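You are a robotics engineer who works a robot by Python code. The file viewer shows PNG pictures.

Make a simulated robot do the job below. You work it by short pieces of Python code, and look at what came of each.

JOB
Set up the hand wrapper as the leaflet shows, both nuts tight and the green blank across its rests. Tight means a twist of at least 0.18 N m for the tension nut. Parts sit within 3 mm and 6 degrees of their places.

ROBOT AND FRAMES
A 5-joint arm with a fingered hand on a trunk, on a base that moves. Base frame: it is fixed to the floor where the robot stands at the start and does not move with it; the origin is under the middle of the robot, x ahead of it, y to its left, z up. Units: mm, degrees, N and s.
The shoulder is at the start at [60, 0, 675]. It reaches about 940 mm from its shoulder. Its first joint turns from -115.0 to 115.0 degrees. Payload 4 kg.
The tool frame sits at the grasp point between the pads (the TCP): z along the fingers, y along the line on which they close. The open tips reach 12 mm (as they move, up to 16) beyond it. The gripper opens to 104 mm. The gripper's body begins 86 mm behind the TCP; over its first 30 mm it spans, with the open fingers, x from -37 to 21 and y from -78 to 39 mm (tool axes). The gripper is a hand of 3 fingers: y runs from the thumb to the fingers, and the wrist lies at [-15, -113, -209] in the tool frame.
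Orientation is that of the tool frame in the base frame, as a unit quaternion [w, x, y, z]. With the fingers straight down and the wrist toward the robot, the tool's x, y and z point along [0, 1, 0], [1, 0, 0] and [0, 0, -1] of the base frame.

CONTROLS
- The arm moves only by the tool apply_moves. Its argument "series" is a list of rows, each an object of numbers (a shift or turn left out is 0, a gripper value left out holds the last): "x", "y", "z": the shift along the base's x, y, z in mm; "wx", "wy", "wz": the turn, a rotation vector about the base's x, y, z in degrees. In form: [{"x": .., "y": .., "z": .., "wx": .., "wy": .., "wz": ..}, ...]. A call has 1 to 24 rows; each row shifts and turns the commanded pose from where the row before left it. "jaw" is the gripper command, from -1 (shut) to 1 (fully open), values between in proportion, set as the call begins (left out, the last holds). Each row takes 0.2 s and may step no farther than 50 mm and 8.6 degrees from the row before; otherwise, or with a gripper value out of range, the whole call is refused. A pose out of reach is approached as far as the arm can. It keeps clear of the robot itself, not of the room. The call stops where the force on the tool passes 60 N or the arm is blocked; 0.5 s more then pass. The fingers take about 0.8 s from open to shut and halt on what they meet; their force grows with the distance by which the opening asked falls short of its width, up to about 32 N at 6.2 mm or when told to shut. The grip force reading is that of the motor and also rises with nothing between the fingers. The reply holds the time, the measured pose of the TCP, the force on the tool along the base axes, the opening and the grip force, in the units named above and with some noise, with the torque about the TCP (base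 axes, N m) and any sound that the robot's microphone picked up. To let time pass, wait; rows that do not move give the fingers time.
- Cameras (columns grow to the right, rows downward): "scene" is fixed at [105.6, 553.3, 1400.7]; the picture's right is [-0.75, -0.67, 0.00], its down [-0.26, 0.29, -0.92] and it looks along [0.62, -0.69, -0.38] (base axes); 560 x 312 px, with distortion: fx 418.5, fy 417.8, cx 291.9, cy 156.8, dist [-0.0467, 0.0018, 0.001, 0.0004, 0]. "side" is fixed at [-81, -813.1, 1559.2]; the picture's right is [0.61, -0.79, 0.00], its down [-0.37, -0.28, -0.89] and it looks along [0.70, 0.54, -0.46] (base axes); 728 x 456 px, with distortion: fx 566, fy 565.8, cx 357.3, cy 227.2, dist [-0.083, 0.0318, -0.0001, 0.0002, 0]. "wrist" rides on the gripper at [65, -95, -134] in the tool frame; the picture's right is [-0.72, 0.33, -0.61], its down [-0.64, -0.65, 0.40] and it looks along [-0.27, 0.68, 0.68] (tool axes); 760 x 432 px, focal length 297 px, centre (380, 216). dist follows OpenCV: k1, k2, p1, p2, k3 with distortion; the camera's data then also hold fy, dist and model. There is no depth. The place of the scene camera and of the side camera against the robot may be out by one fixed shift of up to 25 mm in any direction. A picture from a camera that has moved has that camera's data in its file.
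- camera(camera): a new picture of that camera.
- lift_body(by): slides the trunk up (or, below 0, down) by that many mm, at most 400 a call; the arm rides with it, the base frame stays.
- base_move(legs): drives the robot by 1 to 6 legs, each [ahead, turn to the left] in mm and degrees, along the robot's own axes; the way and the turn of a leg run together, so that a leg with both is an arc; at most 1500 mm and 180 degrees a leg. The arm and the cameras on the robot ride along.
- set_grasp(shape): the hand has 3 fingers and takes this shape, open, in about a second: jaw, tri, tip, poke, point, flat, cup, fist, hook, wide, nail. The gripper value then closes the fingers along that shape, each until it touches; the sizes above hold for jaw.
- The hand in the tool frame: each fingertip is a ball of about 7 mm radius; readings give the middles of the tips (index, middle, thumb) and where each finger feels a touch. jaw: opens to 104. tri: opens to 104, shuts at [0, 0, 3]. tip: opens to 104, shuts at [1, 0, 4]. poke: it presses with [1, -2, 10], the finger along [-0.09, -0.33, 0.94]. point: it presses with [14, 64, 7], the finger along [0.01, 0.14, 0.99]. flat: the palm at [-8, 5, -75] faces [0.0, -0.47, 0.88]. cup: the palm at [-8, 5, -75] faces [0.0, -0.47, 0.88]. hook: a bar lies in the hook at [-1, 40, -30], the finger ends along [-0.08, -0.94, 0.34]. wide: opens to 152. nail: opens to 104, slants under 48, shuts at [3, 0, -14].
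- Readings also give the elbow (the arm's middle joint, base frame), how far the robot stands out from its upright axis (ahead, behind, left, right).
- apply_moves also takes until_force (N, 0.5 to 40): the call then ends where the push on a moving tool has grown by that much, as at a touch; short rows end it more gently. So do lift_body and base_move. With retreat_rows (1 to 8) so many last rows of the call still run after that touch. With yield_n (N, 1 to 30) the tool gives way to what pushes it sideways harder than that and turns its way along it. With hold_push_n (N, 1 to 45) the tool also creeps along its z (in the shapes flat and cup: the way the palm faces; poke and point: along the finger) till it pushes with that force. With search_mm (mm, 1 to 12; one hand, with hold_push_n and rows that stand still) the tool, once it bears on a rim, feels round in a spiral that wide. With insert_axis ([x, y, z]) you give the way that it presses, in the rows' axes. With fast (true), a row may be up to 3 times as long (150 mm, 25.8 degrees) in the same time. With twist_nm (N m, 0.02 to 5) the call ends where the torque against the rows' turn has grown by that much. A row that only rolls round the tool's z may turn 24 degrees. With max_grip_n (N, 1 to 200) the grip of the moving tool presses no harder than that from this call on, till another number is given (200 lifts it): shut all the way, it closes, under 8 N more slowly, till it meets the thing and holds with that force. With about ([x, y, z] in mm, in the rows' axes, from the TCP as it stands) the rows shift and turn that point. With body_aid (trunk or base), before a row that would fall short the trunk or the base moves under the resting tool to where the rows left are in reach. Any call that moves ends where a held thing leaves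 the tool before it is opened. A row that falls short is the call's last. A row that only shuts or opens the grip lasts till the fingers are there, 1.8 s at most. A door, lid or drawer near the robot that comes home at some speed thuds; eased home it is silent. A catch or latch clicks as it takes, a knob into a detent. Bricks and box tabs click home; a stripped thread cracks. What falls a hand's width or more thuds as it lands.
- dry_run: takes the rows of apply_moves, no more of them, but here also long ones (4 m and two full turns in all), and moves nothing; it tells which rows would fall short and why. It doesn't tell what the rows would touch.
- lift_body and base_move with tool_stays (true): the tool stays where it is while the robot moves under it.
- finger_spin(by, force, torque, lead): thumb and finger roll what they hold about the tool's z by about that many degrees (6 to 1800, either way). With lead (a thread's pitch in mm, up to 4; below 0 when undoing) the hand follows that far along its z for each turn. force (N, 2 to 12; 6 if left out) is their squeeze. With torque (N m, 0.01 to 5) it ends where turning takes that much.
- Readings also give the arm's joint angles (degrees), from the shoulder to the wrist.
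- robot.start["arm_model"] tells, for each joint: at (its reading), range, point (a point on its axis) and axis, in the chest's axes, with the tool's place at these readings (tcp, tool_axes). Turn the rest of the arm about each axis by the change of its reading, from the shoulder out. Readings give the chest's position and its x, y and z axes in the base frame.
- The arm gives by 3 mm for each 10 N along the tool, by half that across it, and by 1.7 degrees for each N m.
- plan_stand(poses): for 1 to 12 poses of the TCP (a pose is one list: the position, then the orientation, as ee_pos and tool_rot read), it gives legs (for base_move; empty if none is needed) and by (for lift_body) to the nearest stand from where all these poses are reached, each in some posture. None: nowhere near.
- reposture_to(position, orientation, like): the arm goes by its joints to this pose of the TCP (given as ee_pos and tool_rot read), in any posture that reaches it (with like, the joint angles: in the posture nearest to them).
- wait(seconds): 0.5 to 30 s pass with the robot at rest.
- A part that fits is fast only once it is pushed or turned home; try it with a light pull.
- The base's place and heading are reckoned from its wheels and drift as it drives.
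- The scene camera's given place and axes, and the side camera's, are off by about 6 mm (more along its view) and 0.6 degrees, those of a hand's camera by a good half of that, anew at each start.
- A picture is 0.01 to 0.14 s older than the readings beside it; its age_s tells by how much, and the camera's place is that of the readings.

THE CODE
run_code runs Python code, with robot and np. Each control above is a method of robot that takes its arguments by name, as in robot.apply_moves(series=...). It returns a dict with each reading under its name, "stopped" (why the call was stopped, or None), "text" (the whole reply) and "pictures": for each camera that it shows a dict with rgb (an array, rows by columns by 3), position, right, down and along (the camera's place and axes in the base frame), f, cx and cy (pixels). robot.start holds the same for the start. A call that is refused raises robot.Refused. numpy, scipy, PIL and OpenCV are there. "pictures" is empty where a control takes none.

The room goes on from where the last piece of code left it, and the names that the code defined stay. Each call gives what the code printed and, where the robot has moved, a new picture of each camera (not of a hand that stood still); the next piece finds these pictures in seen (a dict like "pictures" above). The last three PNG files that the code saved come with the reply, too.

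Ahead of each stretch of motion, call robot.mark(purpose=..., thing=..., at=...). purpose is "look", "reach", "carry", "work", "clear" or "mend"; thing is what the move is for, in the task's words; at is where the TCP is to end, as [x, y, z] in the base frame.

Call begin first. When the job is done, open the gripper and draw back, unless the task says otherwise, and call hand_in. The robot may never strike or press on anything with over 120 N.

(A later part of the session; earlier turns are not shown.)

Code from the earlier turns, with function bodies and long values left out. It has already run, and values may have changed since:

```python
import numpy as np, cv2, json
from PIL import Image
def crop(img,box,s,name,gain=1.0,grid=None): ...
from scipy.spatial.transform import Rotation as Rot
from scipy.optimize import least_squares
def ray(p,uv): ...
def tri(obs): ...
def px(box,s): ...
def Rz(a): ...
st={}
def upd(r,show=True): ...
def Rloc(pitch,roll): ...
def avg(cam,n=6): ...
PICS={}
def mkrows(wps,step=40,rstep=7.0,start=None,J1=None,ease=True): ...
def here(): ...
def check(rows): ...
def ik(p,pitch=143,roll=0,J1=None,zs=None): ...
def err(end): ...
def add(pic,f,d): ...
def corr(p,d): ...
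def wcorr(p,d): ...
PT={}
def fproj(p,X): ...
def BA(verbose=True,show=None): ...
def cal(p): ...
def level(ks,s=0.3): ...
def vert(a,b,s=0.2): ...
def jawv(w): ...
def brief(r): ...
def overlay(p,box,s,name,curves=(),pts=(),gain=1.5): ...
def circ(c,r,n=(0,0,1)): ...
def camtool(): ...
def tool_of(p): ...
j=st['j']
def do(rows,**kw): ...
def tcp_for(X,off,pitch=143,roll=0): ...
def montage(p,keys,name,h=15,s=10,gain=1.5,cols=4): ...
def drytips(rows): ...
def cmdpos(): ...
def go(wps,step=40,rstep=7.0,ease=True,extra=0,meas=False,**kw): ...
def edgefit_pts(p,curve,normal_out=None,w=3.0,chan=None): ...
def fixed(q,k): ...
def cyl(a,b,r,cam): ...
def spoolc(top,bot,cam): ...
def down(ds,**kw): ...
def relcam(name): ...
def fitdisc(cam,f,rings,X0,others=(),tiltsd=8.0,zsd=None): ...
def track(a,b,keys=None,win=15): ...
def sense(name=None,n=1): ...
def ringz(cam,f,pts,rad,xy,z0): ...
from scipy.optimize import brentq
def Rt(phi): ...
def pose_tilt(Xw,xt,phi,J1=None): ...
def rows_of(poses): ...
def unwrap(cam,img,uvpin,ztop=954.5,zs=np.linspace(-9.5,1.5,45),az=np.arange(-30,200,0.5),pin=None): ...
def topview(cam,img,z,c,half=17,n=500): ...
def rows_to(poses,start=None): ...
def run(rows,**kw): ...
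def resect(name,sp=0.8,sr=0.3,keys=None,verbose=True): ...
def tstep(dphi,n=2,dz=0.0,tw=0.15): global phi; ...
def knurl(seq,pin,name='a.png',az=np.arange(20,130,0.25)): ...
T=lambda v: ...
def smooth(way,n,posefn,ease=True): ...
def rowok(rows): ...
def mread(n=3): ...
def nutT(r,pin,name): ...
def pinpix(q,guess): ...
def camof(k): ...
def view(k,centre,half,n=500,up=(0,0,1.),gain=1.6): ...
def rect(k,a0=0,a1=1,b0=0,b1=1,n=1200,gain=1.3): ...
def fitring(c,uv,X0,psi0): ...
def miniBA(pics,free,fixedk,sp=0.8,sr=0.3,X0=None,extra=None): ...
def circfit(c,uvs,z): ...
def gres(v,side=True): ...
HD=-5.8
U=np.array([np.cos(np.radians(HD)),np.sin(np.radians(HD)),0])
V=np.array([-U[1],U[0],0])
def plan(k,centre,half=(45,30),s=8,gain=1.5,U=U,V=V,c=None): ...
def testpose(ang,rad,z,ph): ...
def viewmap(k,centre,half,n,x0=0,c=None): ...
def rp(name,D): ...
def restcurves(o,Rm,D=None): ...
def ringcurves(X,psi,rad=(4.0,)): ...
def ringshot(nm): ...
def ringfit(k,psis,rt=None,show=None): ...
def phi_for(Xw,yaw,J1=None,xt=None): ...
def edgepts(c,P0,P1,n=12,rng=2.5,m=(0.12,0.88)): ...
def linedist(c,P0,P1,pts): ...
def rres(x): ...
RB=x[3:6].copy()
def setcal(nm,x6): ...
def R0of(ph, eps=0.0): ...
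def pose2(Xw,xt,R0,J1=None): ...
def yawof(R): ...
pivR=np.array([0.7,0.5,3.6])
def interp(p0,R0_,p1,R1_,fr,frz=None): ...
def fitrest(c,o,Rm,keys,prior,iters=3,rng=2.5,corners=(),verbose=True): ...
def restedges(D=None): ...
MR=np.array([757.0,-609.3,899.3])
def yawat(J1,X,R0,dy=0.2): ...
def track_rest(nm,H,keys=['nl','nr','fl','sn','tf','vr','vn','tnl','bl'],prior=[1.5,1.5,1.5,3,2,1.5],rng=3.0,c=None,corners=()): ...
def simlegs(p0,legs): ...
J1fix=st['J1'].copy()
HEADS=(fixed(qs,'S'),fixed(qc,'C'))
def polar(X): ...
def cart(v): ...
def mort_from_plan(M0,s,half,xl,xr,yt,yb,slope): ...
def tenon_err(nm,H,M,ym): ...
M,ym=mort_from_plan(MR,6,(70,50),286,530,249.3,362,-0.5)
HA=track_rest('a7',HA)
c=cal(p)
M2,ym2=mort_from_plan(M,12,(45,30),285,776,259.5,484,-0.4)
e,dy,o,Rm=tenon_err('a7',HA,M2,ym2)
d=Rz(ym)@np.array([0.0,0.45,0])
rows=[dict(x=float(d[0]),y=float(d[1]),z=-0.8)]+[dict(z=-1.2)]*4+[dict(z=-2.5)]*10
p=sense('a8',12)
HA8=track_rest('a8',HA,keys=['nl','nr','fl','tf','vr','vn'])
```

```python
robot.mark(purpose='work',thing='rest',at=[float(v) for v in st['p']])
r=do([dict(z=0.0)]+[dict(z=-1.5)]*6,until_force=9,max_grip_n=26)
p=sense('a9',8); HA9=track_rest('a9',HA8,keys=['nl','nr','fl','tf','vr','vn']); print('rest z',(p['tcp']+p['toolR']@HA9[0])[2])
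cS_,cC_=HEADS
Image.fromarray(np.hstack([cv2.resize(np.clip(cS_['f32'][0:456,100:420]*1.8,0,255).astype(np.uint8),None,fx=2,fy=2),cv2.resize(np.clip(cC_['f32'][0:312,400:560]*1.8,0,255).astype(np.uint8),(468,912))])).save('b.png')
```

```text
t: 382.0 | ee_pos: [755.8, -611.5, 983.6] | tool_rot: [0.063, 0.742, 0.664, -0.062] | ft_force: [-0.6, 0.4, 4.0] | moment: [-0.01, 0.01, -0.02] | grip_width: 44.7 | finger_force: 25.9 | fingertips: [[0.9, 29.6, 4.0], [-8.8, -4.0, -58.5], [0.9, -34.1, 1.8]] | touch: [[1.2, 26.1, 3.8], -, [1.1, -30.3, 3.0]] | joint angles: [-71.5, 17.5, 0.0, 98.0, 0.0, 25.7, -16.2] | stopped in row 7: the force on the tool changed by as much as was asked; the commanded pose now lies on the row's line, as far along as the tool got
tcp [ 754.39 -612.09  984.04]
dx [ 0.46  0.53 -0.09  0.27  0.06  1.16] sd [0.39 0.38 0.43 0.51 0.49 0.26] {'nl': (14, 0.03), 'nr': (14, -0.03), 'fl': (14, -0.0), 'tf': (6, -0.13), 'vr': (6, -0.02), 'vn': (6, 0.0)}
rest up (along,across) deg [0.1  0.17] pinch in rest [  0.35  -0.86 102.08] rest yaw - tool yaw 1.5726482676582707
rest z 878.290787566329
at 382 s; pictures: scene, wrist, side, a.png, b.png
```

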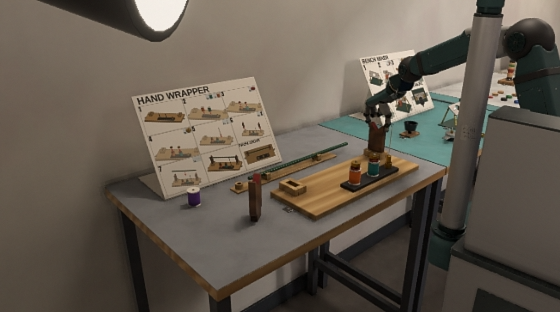

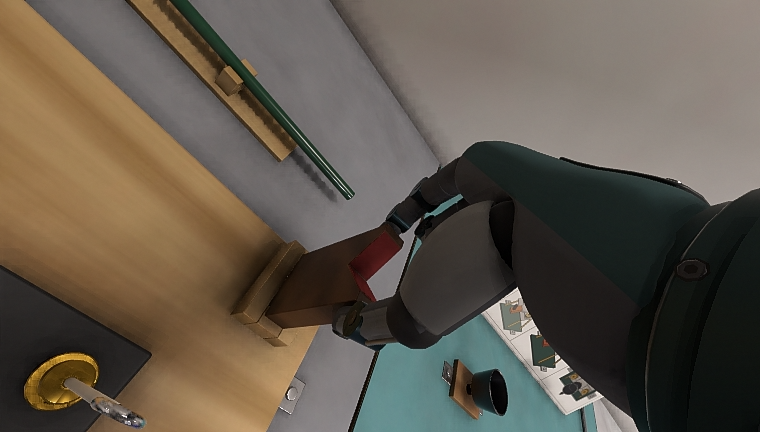

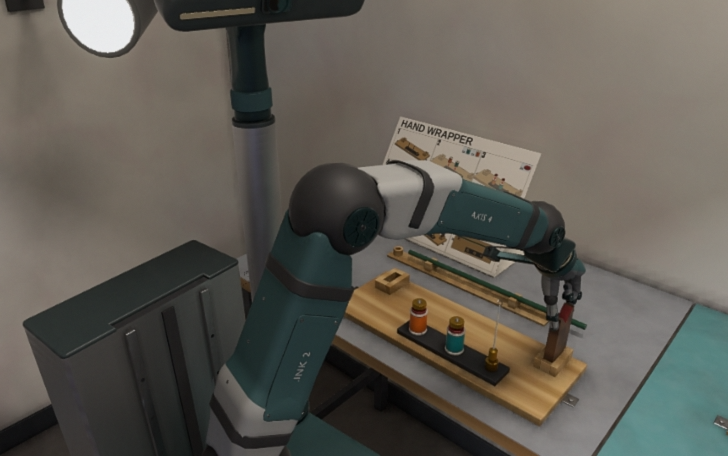

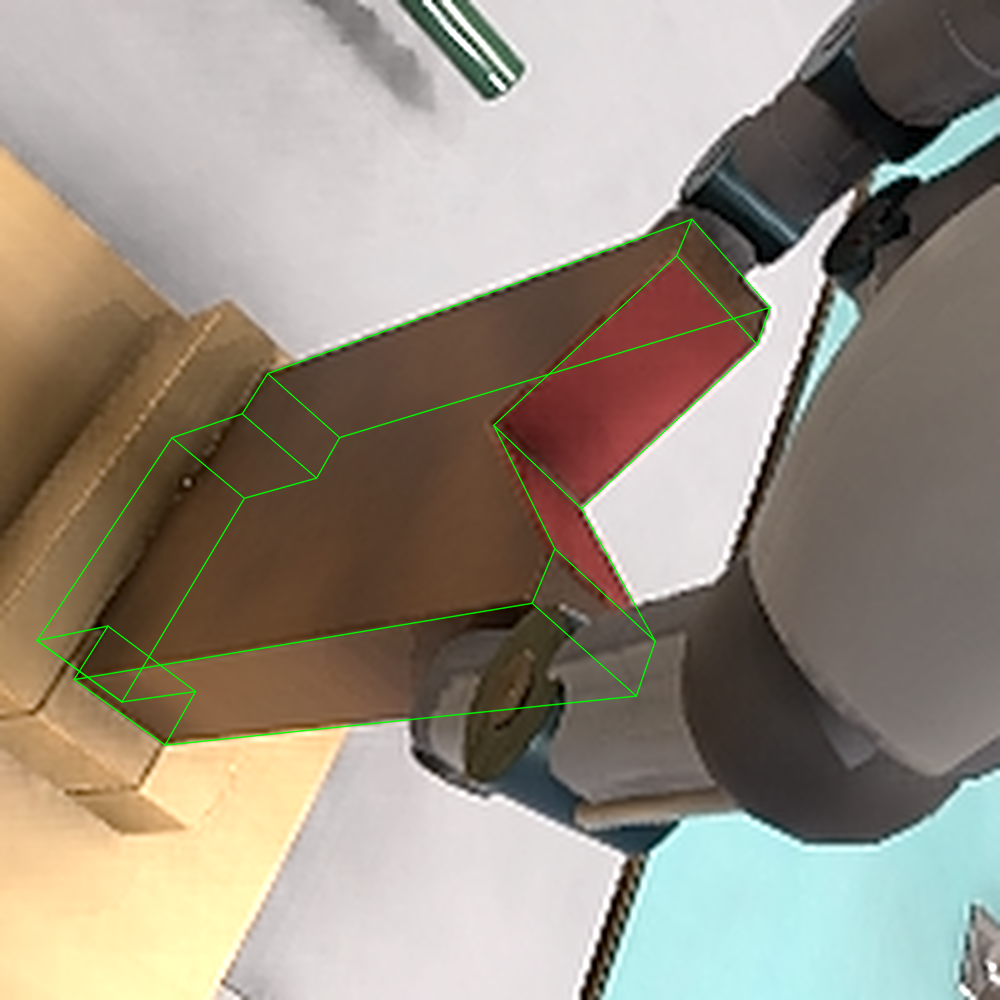

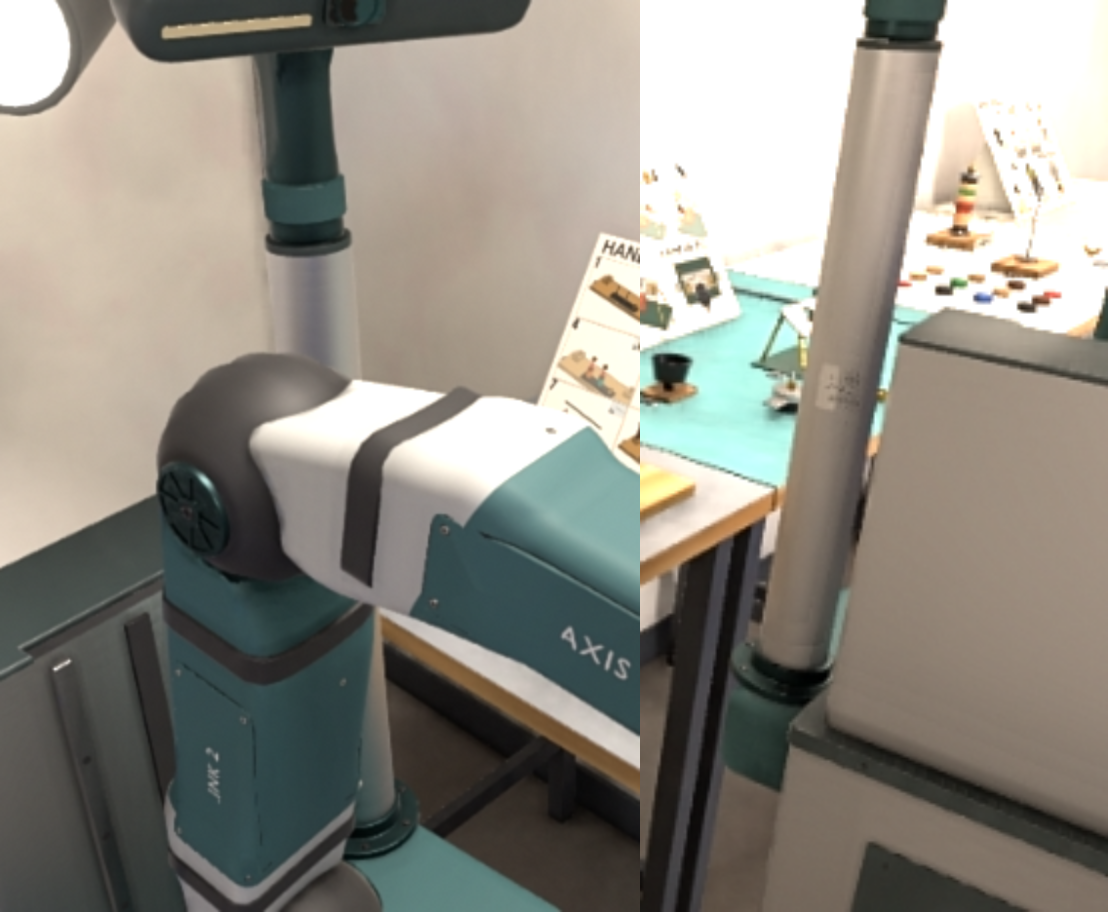

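```python
col,e1=tri([(cS_,(254,121.5)),(cC_,(489,15.4))]); ft,e2=tri([(cS_,(287.5,412)),(cC_,(450,230))]); print(col,e1,ft,e2,'chest',st['chest'])
def onplane(c,uv,P,n): o,v=ray(c,uv); return o+v*((P-o)@n)/(v@n)
for dy_ in(-40,0,40):
    print(dy_,[onplane(cS_,q,col+[0,dy_,0],np.array([0,1.,0])).round() for q in((155,5),(172,30),(355,16),(365,2))])
# lamp rim: fit a circle to both views
rimS=[(57,0),(60,20),(75,42),(95,55),(112,57),(128,48),(138,30),(141,10)]; rimC=[(128,2),(133,20),(143,35),(157,41),(172,33),(183,17),(189,0)]
def lres(x):
    n=Rot.from_euler('yz',x[3:5],degrees=True).apply([1,0,0]); r=[]
    for c_,pts in((cS_,rimS),(cC_,rimC)):
        for q in pts: r.append(np.linalg.norm(onplane(c_,q,x[:3],n)-x[:3])-x[5])
    return np.array(r)
for g in([528,300,1420,30,-120,75],[528,300,1420,30,-60,75]):
    sl=least_squares(lres,g); n=Rot.from_euler('yz',sl.x[3:5],degrees=True).apply([1,0,0]); print(sl.x,n,np.abs(sl.fun).max(),'min x',sl.x[0]-sl.x[5]*np.sqrt(1-n[0]**2),'min z',sl.x[2]-sl.x[5]*np.sqrt(1-n[2]**2))
```

```text
[ 369.97 -307.78 1367.94] [array([ 0. , -0.2]), array([0. , 0.1])] [ 375.1  -314.19  886.86] [array([-0.2,  0.3]), array([-0.2, -0.2])] chest [ 195.1 -361.   999.2]
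-40 [array([ 230., -348., 1517.]), array([ 244., -348., 1494.]), array([ 520., -348., 1477.]), array([ 541., -348., 1492.])]
0 [array([ 256., -308., 1513.]), array([ 272., -308., 1487.]), array([ 572., -308., 1469.]), array([ 595., -308., 1486.])]
40 [array([ 283., -268., 1508.]), array([ 300., -268., 1481.]), array([ 623., -268., 1461.]), array([ 649., -268., 1479.])]
[-1326.2     77.42  1725.33    78.37  -155.49  1538.66] [-0.18 -0.08 -0.98] 0.010322342858444244 min x -2838.7725245009497 min z 1415.2634778476395
[ 535.7   295.6  1443.44    3.8   -94.81   85.  ] [-0.08 -0.99 -0.07] 6.061661717583917 min x 450.99099455144835 min z 1358.6277186107611
at 382 s; pictures: none, as the robot has not moved
```

```python
am=robot.start['arm_model']
try: print([(j['range']) for j in am['joints']])
except Exception as e: print(am)
for nm,X,J in (('now',[755,-611,1028],J1fix),('B pick',[786,-78,965],[260,279]),('B lift',[786,-78,1035],[260,279]),('mortL hover',[796,-230,1030],[195,-420]),('blank pick',[907,-408,890],[195,-420]),('blank up',[860,-415,1010],[195,-420]),('blank place',[776,-420,1010],[195,-420])):
    print(nm,[ (zs,None if (j:=ik(np.array(X,float),143,0,np.array(J,float),zs)) is None else np.round(j).tolist()) for zs in (999,760,740)])
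```

```text
{'at': [66.93, -17.54, 0.0, 48.47, 0.0, 83.5, 2.78], 'range': [[-112.0, 112.0], [-18.0, 155.0], [0.0, 0.0], [2.0, 147.0], [0.0, 0.0], [-115.0, 115.0], [-172.0, 172.0]], 'point': [[60.0, 0.0, -99.9], [60.0, -0.1, 0.1], [48.0, 28.2, 97.1], [33.9, 61.2, 334.9], [44.2, 37.0, 451.5], [92.8, -77.0, 658.3], [117.8, -135.7, 629.4]], 'axis': [[0.0, 0.0001, -1.0], [0.92, 0.3919, 0.0], [0.0, 0.0, 0.0], [0.92, 0.3919, 0.0], [0.0, 0.0, 0.0], [0.92, 0.3919, 0.0], [0.3568, -0.8376, -0.4137]], 'slides': [False, False, False, False, False, False, False], 'tcp': [186.6, -254.5, 529.5], 'tool_axes': [[0.9268, 0.3729, 0.0442], [0.3083, -0.8229, 0.4773], [0.2144, -0.4287, -0.8776]]}
now [(999, [-20.0, 16.0, 92.0, 34.0, 0.0]), (760, [-20.0, 24.0, 41.0, 78.0, 0.0]), (740, [-20.0, 29.0, 30.0, 85.0, 0.0])]
B pick [(999, [-36.0, 26.0, 88.0, 29.0, 0.0]), (760, [-36.0, 28.0, 47.0, 69.0, 0.0]), (740, [-36.0, 30.0, 39.0, 74.0, 0.0])]
B lift [(999, [-36.0, 23.0, 81.0, 39.0, 0.0]), (760, None), (740, None)]
mortL hover [(999, [16.0, 23.0, 83.0, 38.0, 0.0]), (760, None), (740, None)]
blank pick [(999, [-0.0, 44.0, 72.0, 28.0, 0.0]), (760, [-0.0, 44.0, 32.0, 67.0, 0.0]), (740, None)]
blank up [(999, [-1.0, 29.0, 76.0, 38.0, 0.0]), (760, None), (740, None)]
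blank place [(999, [-1.0, 15.0, 97.0, 31.0, 0.0]), (760, [-1.0, 19.0, 53.0, 72.0, 0.0]), (740, [-1.0, 21.0, 45.0, 77.0, 0.0])]
at 382 s; pictures: none, as the robot has not moved
```

```python
robot.mark(purpose='clear',thing='rest',at=[float(v) for v in st['p']+[0,0,38]])
r=do([dict(z=0.8),dict(z=0.0),dict(z=0.0),dict(z=6.0),dict(z=12.0),dict(z=13.0),dict(z=6.0)],jaw=jawv(78),max_grip_n=12)
p=sense('a10',10)
c=cal(p); o_,Rm_=PICS['a9']['tcp']+PICS['a9']['toolR']@HA9[0],PICS['a9']['toolR']@HA9[1]
oR,RR=fitrest(c,o_,Rm_,['nl','nr','fl','tf','vr','vn','tn'],[1.5,1.5,1,2,2,2],rng=3.5); print(oR,np.degrees(RR[:2,2]),np.degrees(np.arctan2(RR[1,0],RR[0,0])))
overlay(c,(200,200,400,400),5,'a.png',curves=restcurves(oR,RR),gain=1.6)
robot.mark(purpose='reach',thing='rest',at=[786.,-78.,965.])
r=robot.lift_body(by=-225,tool_stays=True); upd(r); p=sense('a11',6)
qs=avg('side',8); qc=avg('scene',8); crop(qs['f32'],(100,60,420,300),3,'b.png',gain=1.8,grid=20)
```

```text
t: 384.7 | ee_pos: [756.2, -609.7, 1021.3] | tool_rot: [0.063, 0.742, 0.665, -0.062] | ft_force: [0.4, -0.3, -0.7] | moment: [0.0, 0.02, 0.0] | grip_width: 76.9 | finger_force: 0.1 | fingertips: [[0.0, 45.2, 4.1], [-9.1, -4.3, -47.9], [0.0, -46.8, 2.5]] | joint angles: [-71.6, 15.7, 0.0, 94.3, 0.0, 31.3, -16.1]
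tcp [ 755.61 -609.78 1021.1 ]
dx [ 0.34  0.76 -0.34  0.01 -0.14 -0.72] sd [0.29 0.32 0.49 0.36 0.24 0.27] {'nl': (14, -0.02), 'nr': (14, 0.01), 'fl': (14, -0.0), 'tf': (6, 0.06), 'vr': (6, -0.01), 'vn': (6, -0.05), 'tn': (6, 0.01)}
[ 755.1  -610.78  877.95] [-0.03  0.16] -5.4886480842726195
t: 388.6
ee_pos: [756.7, -609.4, 1021.5]
tool_rot: [0.063, 0.742, 0.665, -0.062]
ft_force: [0.4, -0.7, -0.4]
moment: [0.02, 0.01, -0.02]
grip_width: 76.9
finger_force: 0.0
shape: tip
fingertips: [[0.0, 45.2, 4.1], [-9.1, -4.3, -47.9], [0.0, -46.8, 2.5]]
joint angles: [-71.7, 19.7, 0.0, 51.8, 0.0, 69.8, -16.1]
elbow: [336.0, -469.1, 1082.2]
trunk travel left (down, up): [-287.0, 703.0]
robot x, y, heading: [195.2, -357.0, -90.6]
stands out: [286.0, 286.0, 622.0, 326.0]
chest position: [194.8, -360.9, 774.5]
chest axes: [[-0.0119, -0.9999, 0.0], [0.9999, -0.0119, -0.0001], [0.0001, 0.0, 1.0]]
at 389 s; pictures: scene, wrist, side, a.png, b.png
```

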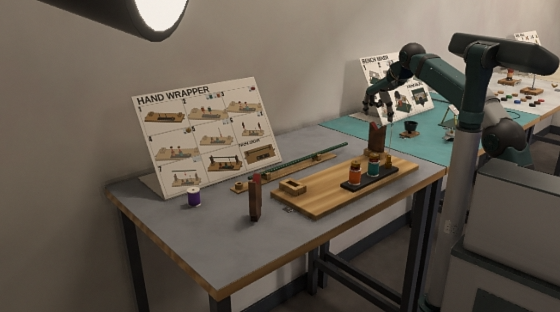

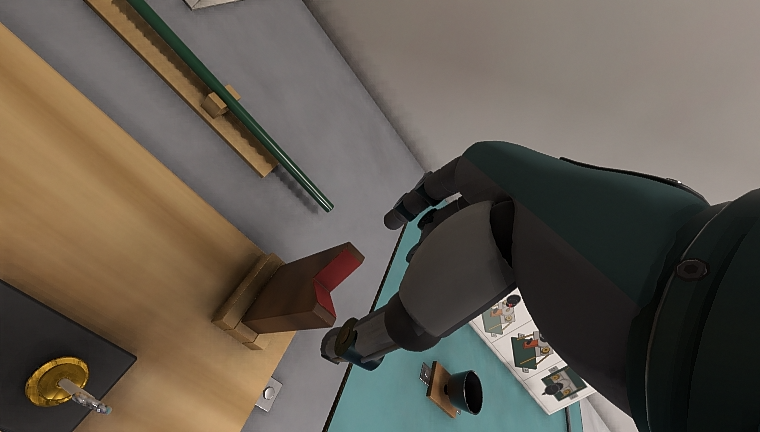

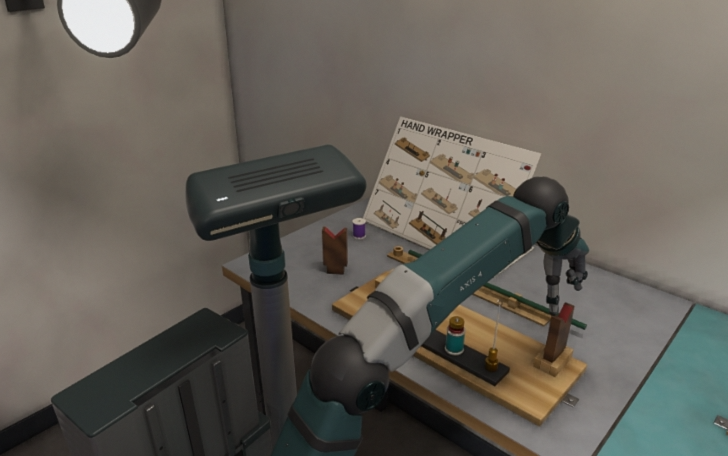

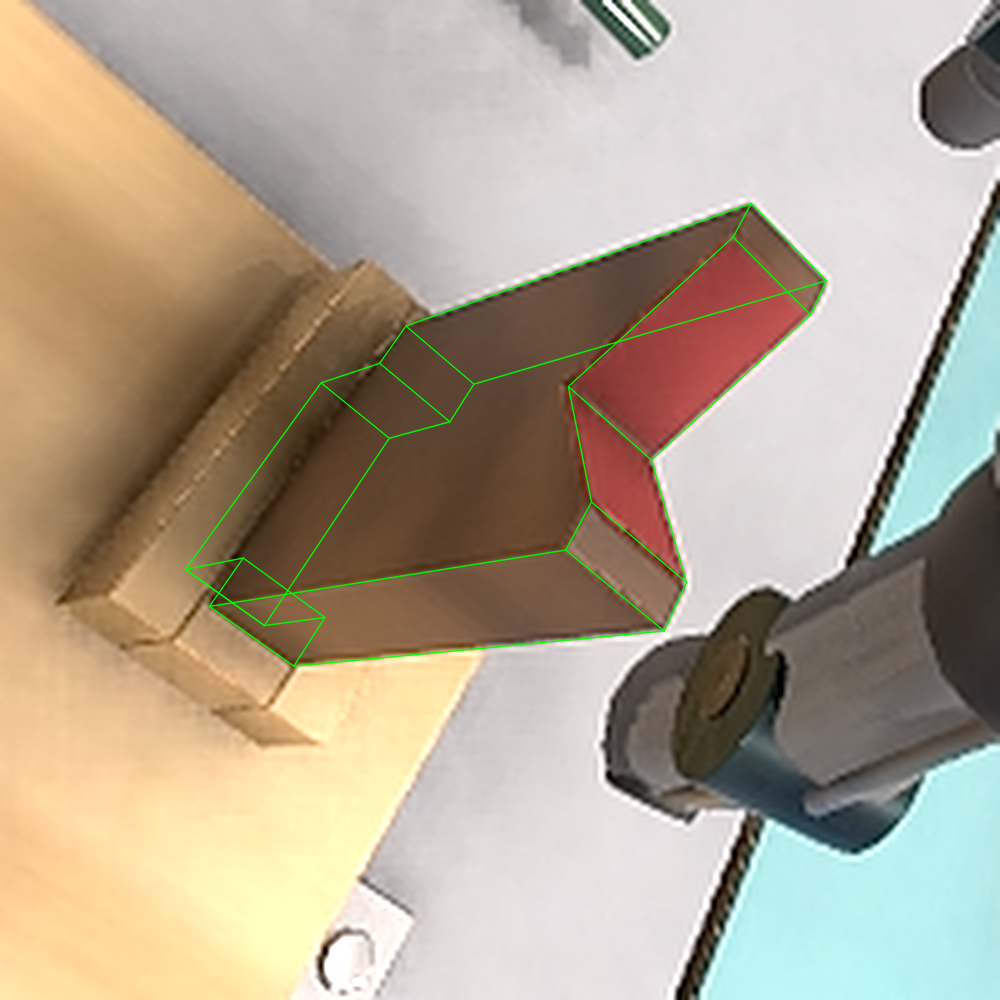

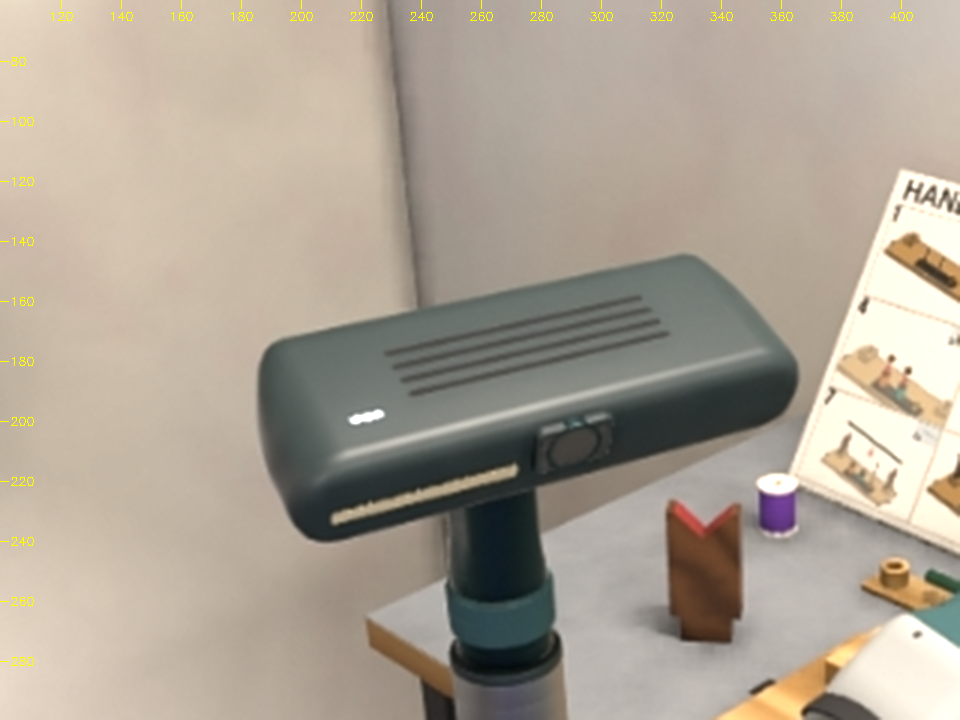

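```python
cS=fixed(qs,'S'); cC=fixed(qc,'C')
print(tri([(cS,(329,145)),(cC,(457,34))]),tri([(cS,(191,174)),(cC,(553,45))]))
crop(qc['f32'],(430,15,560,135),6,'a.png',gain=2,grid=10)
GB=np.r_[RB[:2],962.0]; ML=PT['mortL'].copy()
for yq in(-380,-400,-420):
    Jq=np.array([200.,yq]); ph=brentq(lambda f:yawof(pose2(ML+[0,0,102],pivR,R0of(f,0.8),Jq)[1])-HD,0,35); R0B=R0of(ph,0.8)
    for xp in(240,260):
        yp=brentq(lambda y:yawof(pose2(GB,pivR,R0B,[xp,y])[1])-RB[2],0,700); print('Q',Jq,'phi %.1f'%ph,'P3 J1',xp,round(yp),'r',round(np.hypot(GB[0]-xp,GB[1]-yp)))
```

```text
(array([ 446.54, -359.84, 1324.83]), [array([-0.2,  1.3]), array([-0.2, -0.8])]) (array([ 257.35, -319.17, 1331.07]), [array([-2.4,  6.9]), array([-1.9, -4. ])])
Q [ 200. -380.] phi 13.8 P3 J1 240 365 r 703
Q [ 200. -380.] phi 13.8 P3 J1 260 348 r 676
Q [ 200. -400.] phi 15.3 P3 J1 240 336 r 685
Q [ 200. -400.] phi 15.3 P3 J1 260 320 r 659
Q [ 200. -420.] phi 16.8 P3 J1 240 310 r 669
Q [ 200. -420.] phi 16.8 P3 J1 260 294 r 644
at 389 s; pictures: a.png
```

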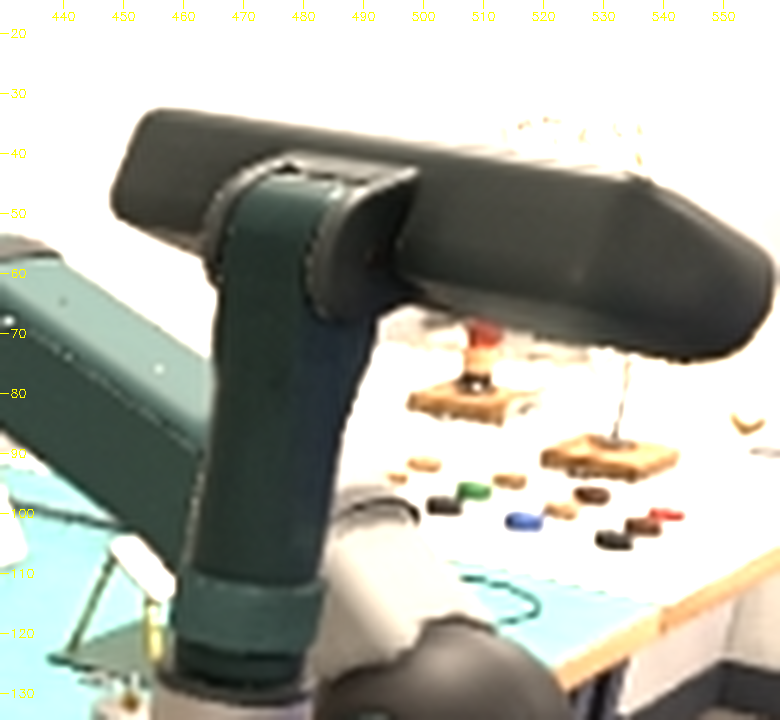

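```python
b0=np.array([195.0,-360.9,-90.65])
def j1of(b): return b[:2]+60*np.array([np.cos(np.radians(b[2])),np.sin(np.radians(b[2]))])
Jq=np.array([200.,-410]); phB=brentq(lambda f:yawof(pose2(ML+[0,0,102],pivR,R0of(f,0.8),Jq)[1])-HD,0,35); R0B=R0of(phB,0.8)
yp=brentq(lambda y:yawof(pose2(GB,pivR,R0B,[255,y])[1])-RB[2],0,700); print(phB,yp)
mk=lambda v:[[-170,0],[-120,float(v[0])],[float(v[1]),0]]
s3=least_squares(lambda v:j1of(simlegs(b0,mk(v)))-[255,yp],[-6,-440]); legs=mk(s3.x); print(legs,simlegs(b0,legs))
r=robot.base_move(legs=legs); upd(r); J1fix=st['J1'].copy(); print(J1fix)
p=sense('b0',8); c=cal(p)
put=montage(c,['purple','lfBL','trFL','blankL','tcorner','mLFL'],'b.png',cols=6,h=20,s=6)
```

```text
16.037000821866116 310.73309073797185
[[-170, 0], [-120, -6.754975228029433], [-445.2224531034329, 0]] [262.73 370.23 -97.4 ]
t: 393.4
ee_pos: [792.3, 62.4, 1022.1]
tool_rot: [0.058, 0.781, 0.619, -0.066]
ft_force: [-0.8, 0.1, 0.0]
moment: [-0.01, -0.01, -0.03]
grip_width: 76.9
finger_force: 0.1
shape: tip
fingertips: [[0.0, 45.2, 4.1], [-9.1, -4.3, -47.9], [0.0, -46.8, 2.5]]
joint angles: [-71.6, 19.7, 0.0, 51.9, 0.0, 69.7, -16.2]
elbow: [393.6, 250.2, 1081.3]
trunk travel left (down, up): [-287.0, 703.0]
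robot x, y, heading: [267.0, 374.6, -97.4]
stands out: [286.0, 286.0, 622.0, 326.0]
chest position: [267.0, 376.2, 774.2]
chest axes: [[-0.1323, -0.9912, 0.0001], [0.9912, -0.1323, -0.0002], [0.0002, 0.0, 1.0]]
[259.06 316.73]
at 393 s; pictures: scene, wrist, side, b.png
```

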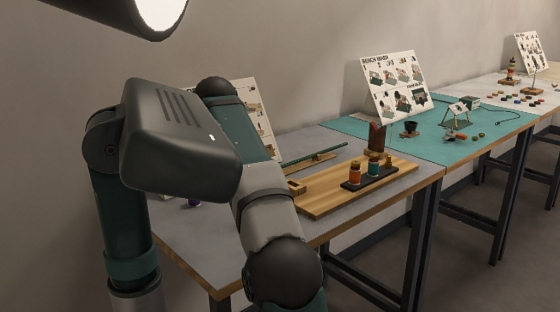

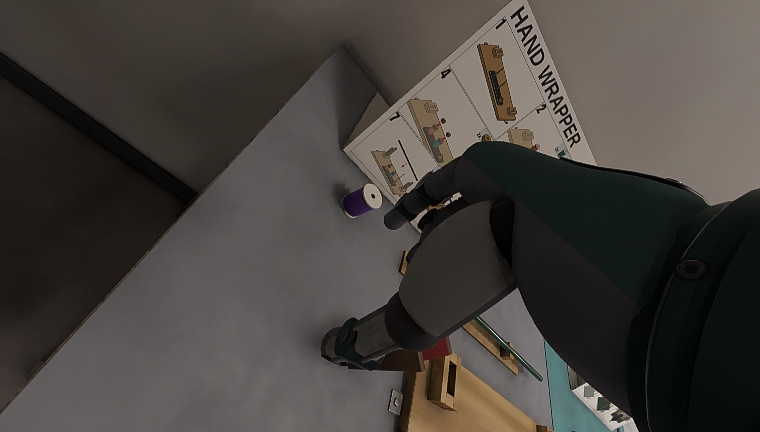

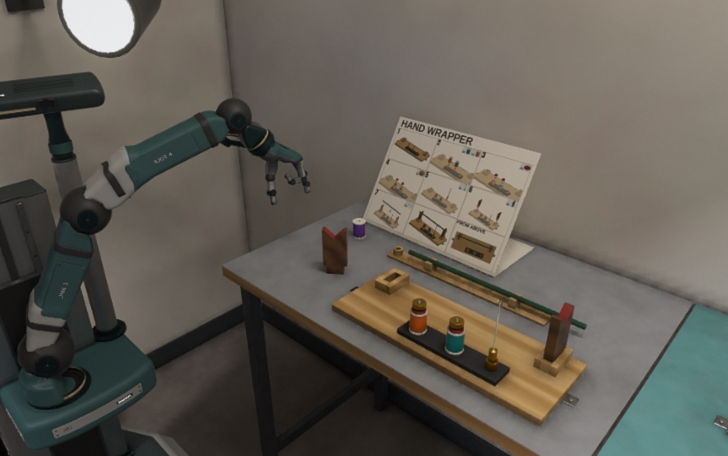

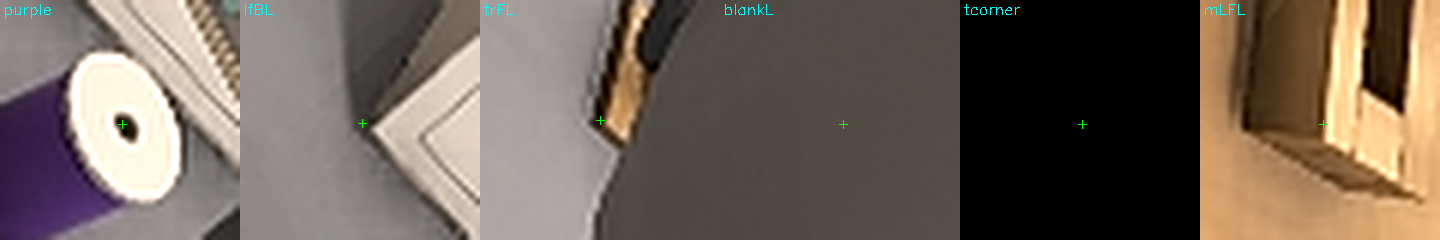

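```python
phB=brentq(lambda f:yawof(pose2(GB,pivR,R0of(f,0.8))[1])-RB[2],0,35); print(phB)
cur=st['p']+st['R']@pivR
W=[np.r_[cur,-9.9,1.4],np.r_[790,-10,1012,5,1.0],np.r_[GB+[0,6,42],phB,0.8],np.r_[GB+[0,0,34],phB,0.8]]
poses=smooth(W,11,lambda v:pose2(v[:3],pivR,R0of(v[3],v[4])))
rows=rows_to(poses,start=(st['p'].copy(),st['R'].copy()))
if rowok(rows):
    r=run(rows)
    if r:
        p=sense('b1',10); c=cal(p)
        overlay(c,(250,190,450,390),5,'a.png',curves=restcurves(np.r_[RB[:2],860],Rz(RB[2])),gain=1.8)
```

```text
15.502292595291316
n 11 max step 16.3 mm 6.9 deg
t: 396.1 | ee_pos: [784.8, -78.6, 998.5] | tool_rot: [-0.031, 0.954, 0.269, 0.131] | ft_force: [-0.2, 0.4, -0.3] | moment: [-0.01, 0.01, 0.02] | grip_width: 76.9 | finger_force: 0.1 | fingertips: [[0.0, 45.2, 4.1], [-9.1, -4.3, -47.9], [0.0, -46.8, 2.5]] | joint angles: [-58.3, 29.3, 0.0, 42.9, 0.0, 67.5, 24.4]
tcp [784.34 -78.6  998.88]
at 396 s; pictures: scene, wrist, side, a.png
```

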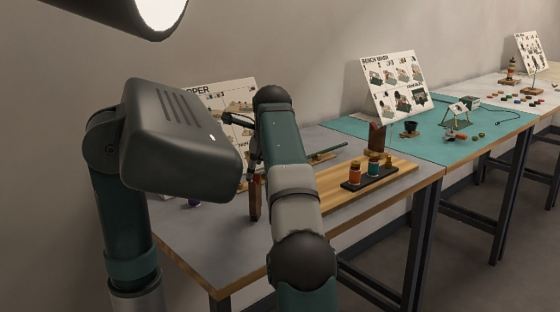

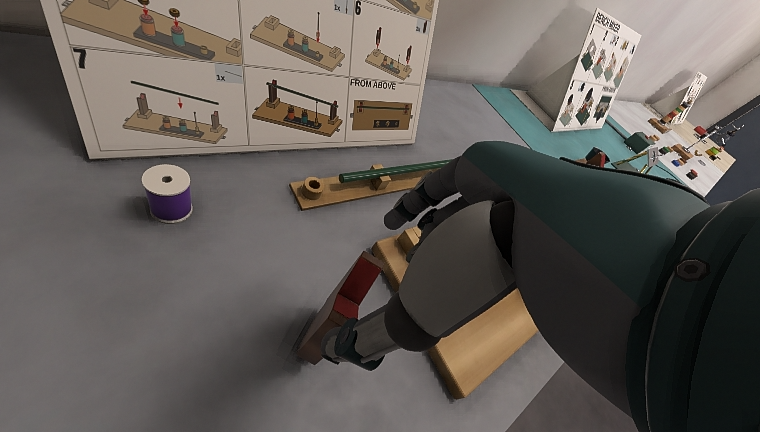

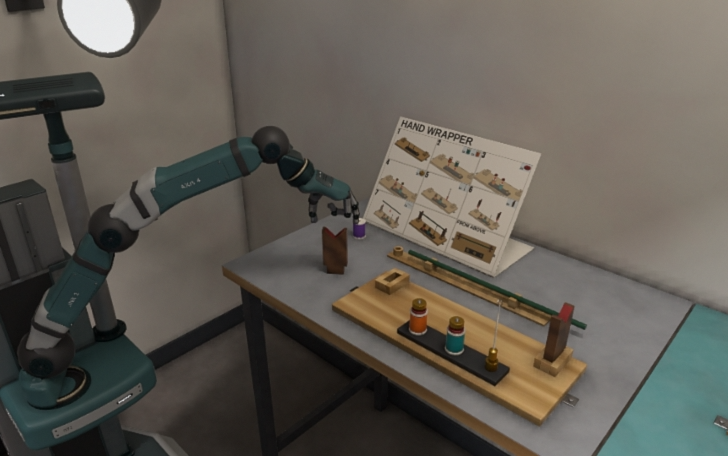

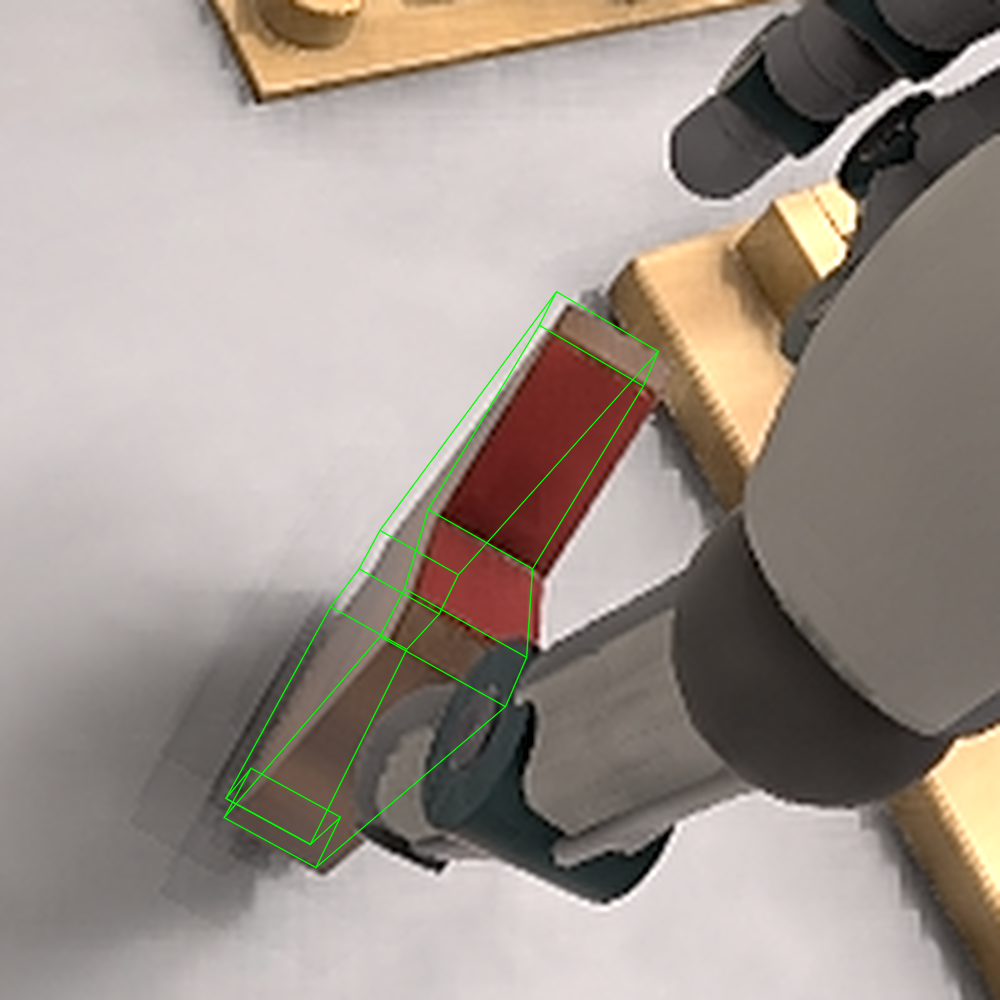

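```python
f5=px((250,190),5)
cs=[(('t',1,1),f5(569,305)),(('t',1,-1),f5(671,367)),(('t',-1,1),f5(392,638)),(('v',0,-1),f5(541,577)),(('s',-1,-1),f5(325,873))]
ob,Rb=fitrest(c,np.r_[RB[:2],860],Rz(RB[2]),[],[4,4,0.8,.2,.2,2],corners=cs,iters=1)
ob,Rb=fitrest(c,ob,Rb,['fl','tf','vr','vn','sn','tn','tnl'],[2,2,0.8,.2,.2,1.5],corners=cs,rng=1.5)
yb=np.degrees(np.arctan2(Rb[1,0],Rb[0,0])); t,R=p['tcp'],p['toolR']; print(ob,yb,'tool yaw',yawof(R))
overlay(c,(250,190,450,390),5,'b.png',curves=restcurves(ob,Rb),gain=1.8)
GB=ob+Rb@[0,0,102.3]; phB=brentq(lambda f:yawof(pose2(GB,pivR,R0of(f,0.8))[1])-yb+0.2,0,35); print(phB)
p1,R1,_=pose2(GB,pivR,R0of(phB,0.8))
poses=interp(t,R,p1,R1,[0.5,0.9,1,1,1],[0.15,0.45,0.75,0.93,1])
rows=rows_of([(t,R)]+poses); print(np.round([[v for v in q.values()] for q in rows],1))
r=run(rows,jaw=jawv(72))
p=sense('b2',10); c=cal(p)
overlay(c,(270,180,470,380),5,'a.png',curves=restcurves(ob,Rb),gain=1.8)
```

```text
dx [ 0.47 -2.25 -1.46 -0.06  0.06 -1.19] sd [0.62 0.28 1.19 0.19 0.19 0.5 ] {}
dx [-0.36 -0.02  0.53  0.17  0.13  0.18] sd [0.33 0.14 0.56 0.14 0.16 0.31] {'fl': (14, -0.03), 'tf': (6, -0.21), 'vr': (6, 0.42), 'vn': (6, 0.01), 'sn': (4, 0.33), 'tn': (6, -0.0), 'tnl': (6, -0.07)}
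[784.07 -78.52 859.07] -59.61592602265016 tool yaw -58.602957129479755
16.36789194281392
[[ -1.   -0.3  -5.1   0.1  -0.5  -0.6]
 [ -0.8  -0.3 -10.3   0.1  -0.4  -0.5]
 [ -0.2  -0.1 -10.3   0.   -0.1  -0.1]
 [  0.    0.   -6.2   0.    0.    0. ]
 [  0.    0.   -2.4   0.    0.    0. ]]
t: 397.4 | ee_pos: [782.5, -78.7, 965.3] | tool_rot: [-0.029, 0.955, 0.259, 0.14] | ft_force: [0.6, -0.5, -1.2] | moment: [0.01, 0.01, 0.02] | grip_width: 74.0 | finger_force: 0.1 | fingertips: [[0.1, 43.2, 4.2], [-8.4, -4.0, -47.1], [0.3, -44.2, 2.2]] | joint angles: [-58.0, 24.9, 0.0, 56.0, 0.0, 58.2, 25.5]
tcp [781.88 -79.49 965.18]
at 397 s; pictures: scene, wrist, side, b.png, a.png
```

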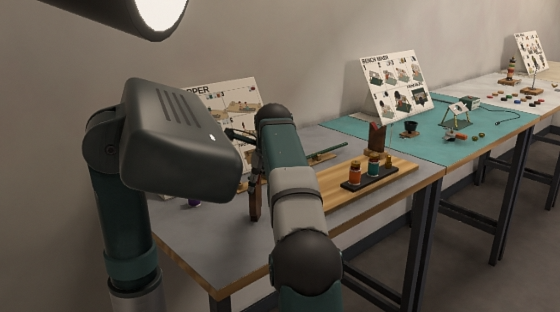

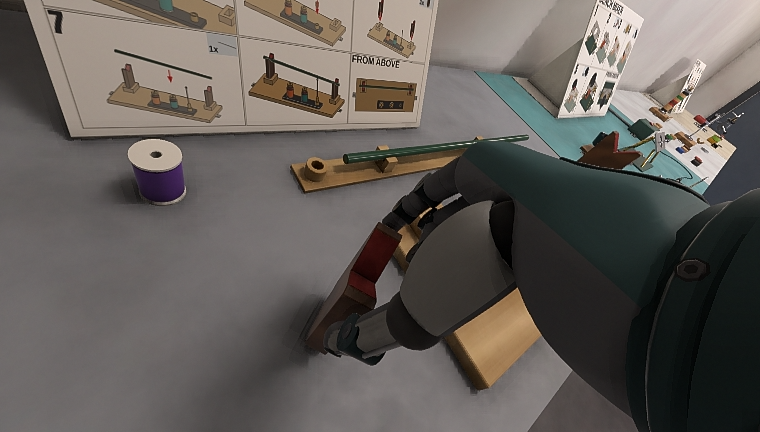

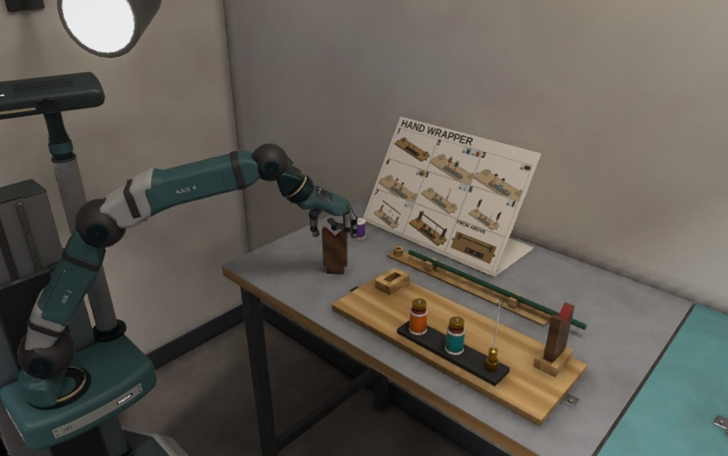

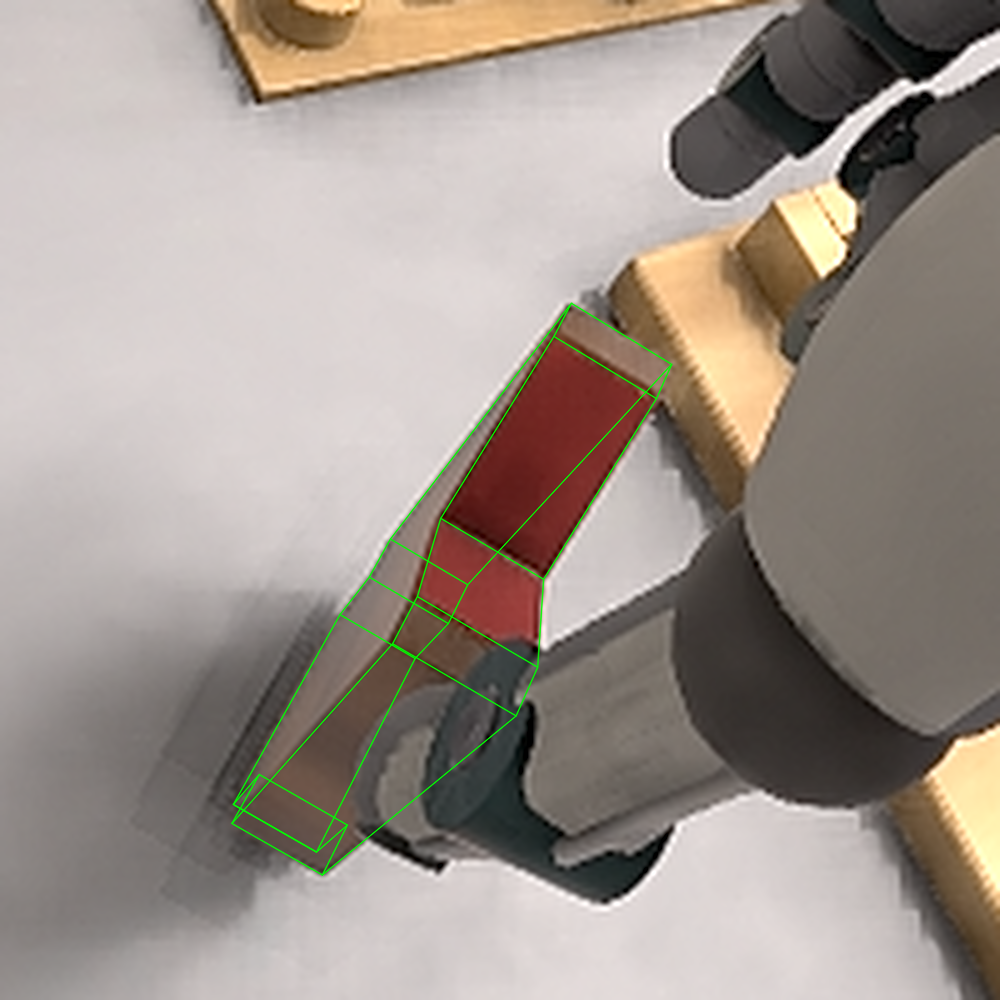

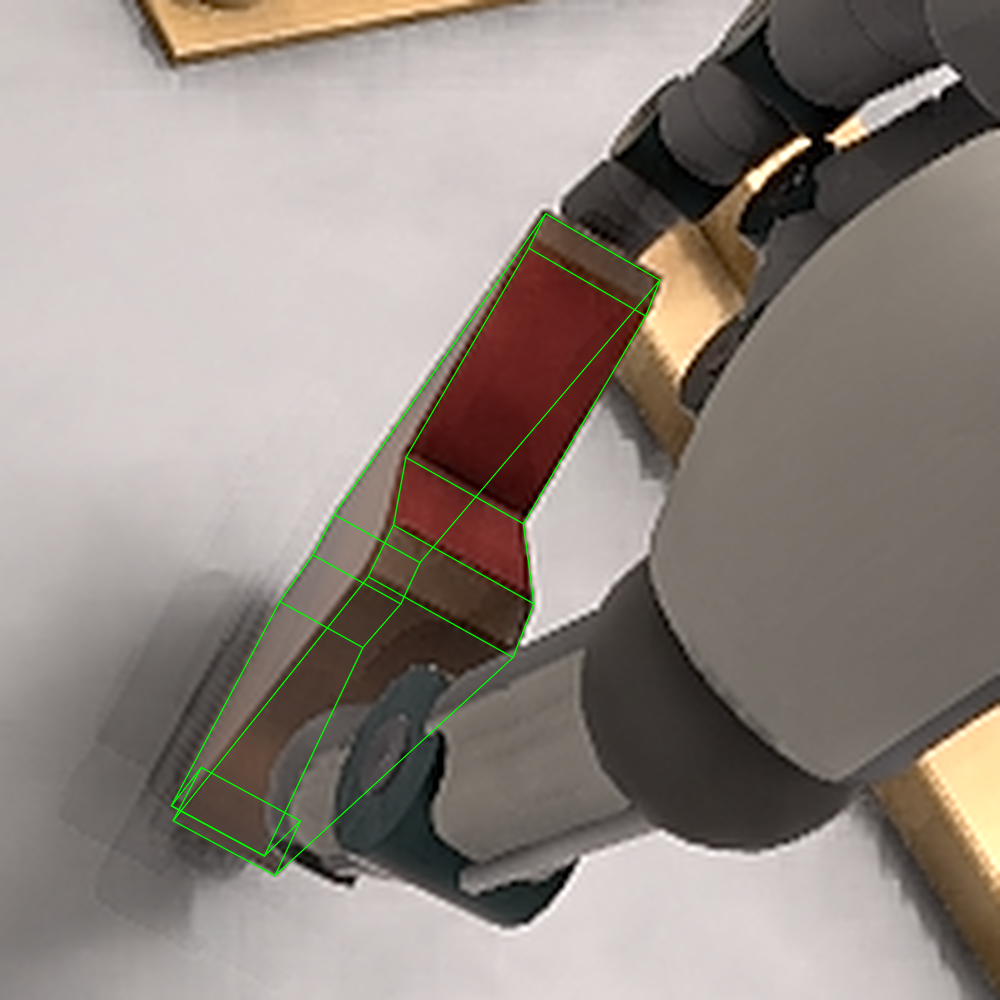

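```python
KB=['fl','nl','tf','vr','vn','tn','tnl']
ob,Rb=fitrest(c,ob,Rb,KB,[2,2,0.8,.2,.2,1.5],rng=1.5)
t,R=p['tcp'],p['toolR']; e=Rb.T@(t+R@pivR-ob); print('pinch in rest frame',e)
if abs(e[1])>0.7:
    d=-Rb@np.array([0,e[1],0]); r=do([dict(x=float(d[0]),y=float(d[1]))])
r=do([dict(x=0.0)],jaw=-1,max_grip_n=12)
p=sense('b3',10); c=cal(p)
ob,Rb=fitrest(c,ob,Rb,KB,[2,2,0.8,.5,.5,1.5],rng=2.5)
t,R=p['tcp'],p['toolR']; print('pinch in rest frame',Rb.T@(t+R@pivR-ob),'lean',np.degrees(Rb[2,:2]),'yaw diff',np.degrees(np.arctan2(Rb[1,0],Rb[0,0]))-yawof(R))
HB=(R.T@(ob-t),R.T@Rb)
overlay(c,(270,180,470,380),5,'a.png',curves=restcurves(ob,Rb),gain=1.8)
```

```text
dx [ 0.21  0.27  0.93  0.07 -0.   -0.41] sd [0.47 0.15 0.69 0.13 0.19 0.17] {'fl': (14, -0.09), 'nl': (14, -0.02), 'tf': (6, -0.07), 'vr': (6, 0.43), 'vn': (6, 0.07), 'tn': (6, -0.02), 'tnl': (6, 0.06)}
pinch in rest frame [ -0.24  -0.76 101.93]
t: 397.8 | ee_pos: [783.8, -78.6, 965.0] | tool_rot: [-0.029, 0.955, 0.259, 0.14] | ft_force: [0.5, 0.0, 0.1] | moment: [0.01, -0.01, -0.04] | grip_width: 74.4 | finger_force: 0.1 | fingertips: [[0.1, 43.2, 4.2], [-8.4, -4.0, -47.1], [0.3, -44.2, 2.2]] | joint angles: [-58.1, 25.0, 0.0, 55.9, 0.0, 58.2, 25.6]
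tcp [783.44 -79.26 965.72]
t: 399.3 | ee_pos: [783.7, -78.7, 964.9] | tool_rot: [-0.029, 0.955, 0.259, 0.14] | ft_force: [-0.3, 0.4, -0.2] | mean force: [-0.2, -0.03, 0.16] | moment: [0.01, 0.0, 0.01] | grip_width: 50.7 | finger_force: 12.5 | fingertips: [[-1.0, 30.6, 4.6], [-8.8, -3.7, -48.6], [0.4, -34.6, 3.7]] | touch: [[0.2, 26.2, 4.1], -, [-0.1, -29.8, 2.7]] | joint angles: [-58.1, 25.0, 0.0, 55.9, 0.0, 58.2, 25.6]
tcp [783.41 -79.36 965.56]
dx [ 0.44  0.61  0.78  0.14 -0.03  0.11] sd [0.59 0.18 0.79 0.15 0.39 0.18] {'fl': (14, -0.11), 'nl': (14, -0.04), 'tf': (6, 0.05), 'vr': (6, 0.34), 'vn': (6, -0.03), 'tn': (6, 0.01), 'tnl': (6, 0.11)}
pinch in rest frame [ -0.04   0.02 101.53] lean [-0.15  0.33] yaw diff -0.2220794475663581
at 399 s; pictures: scene, wrist, side, a.png
```

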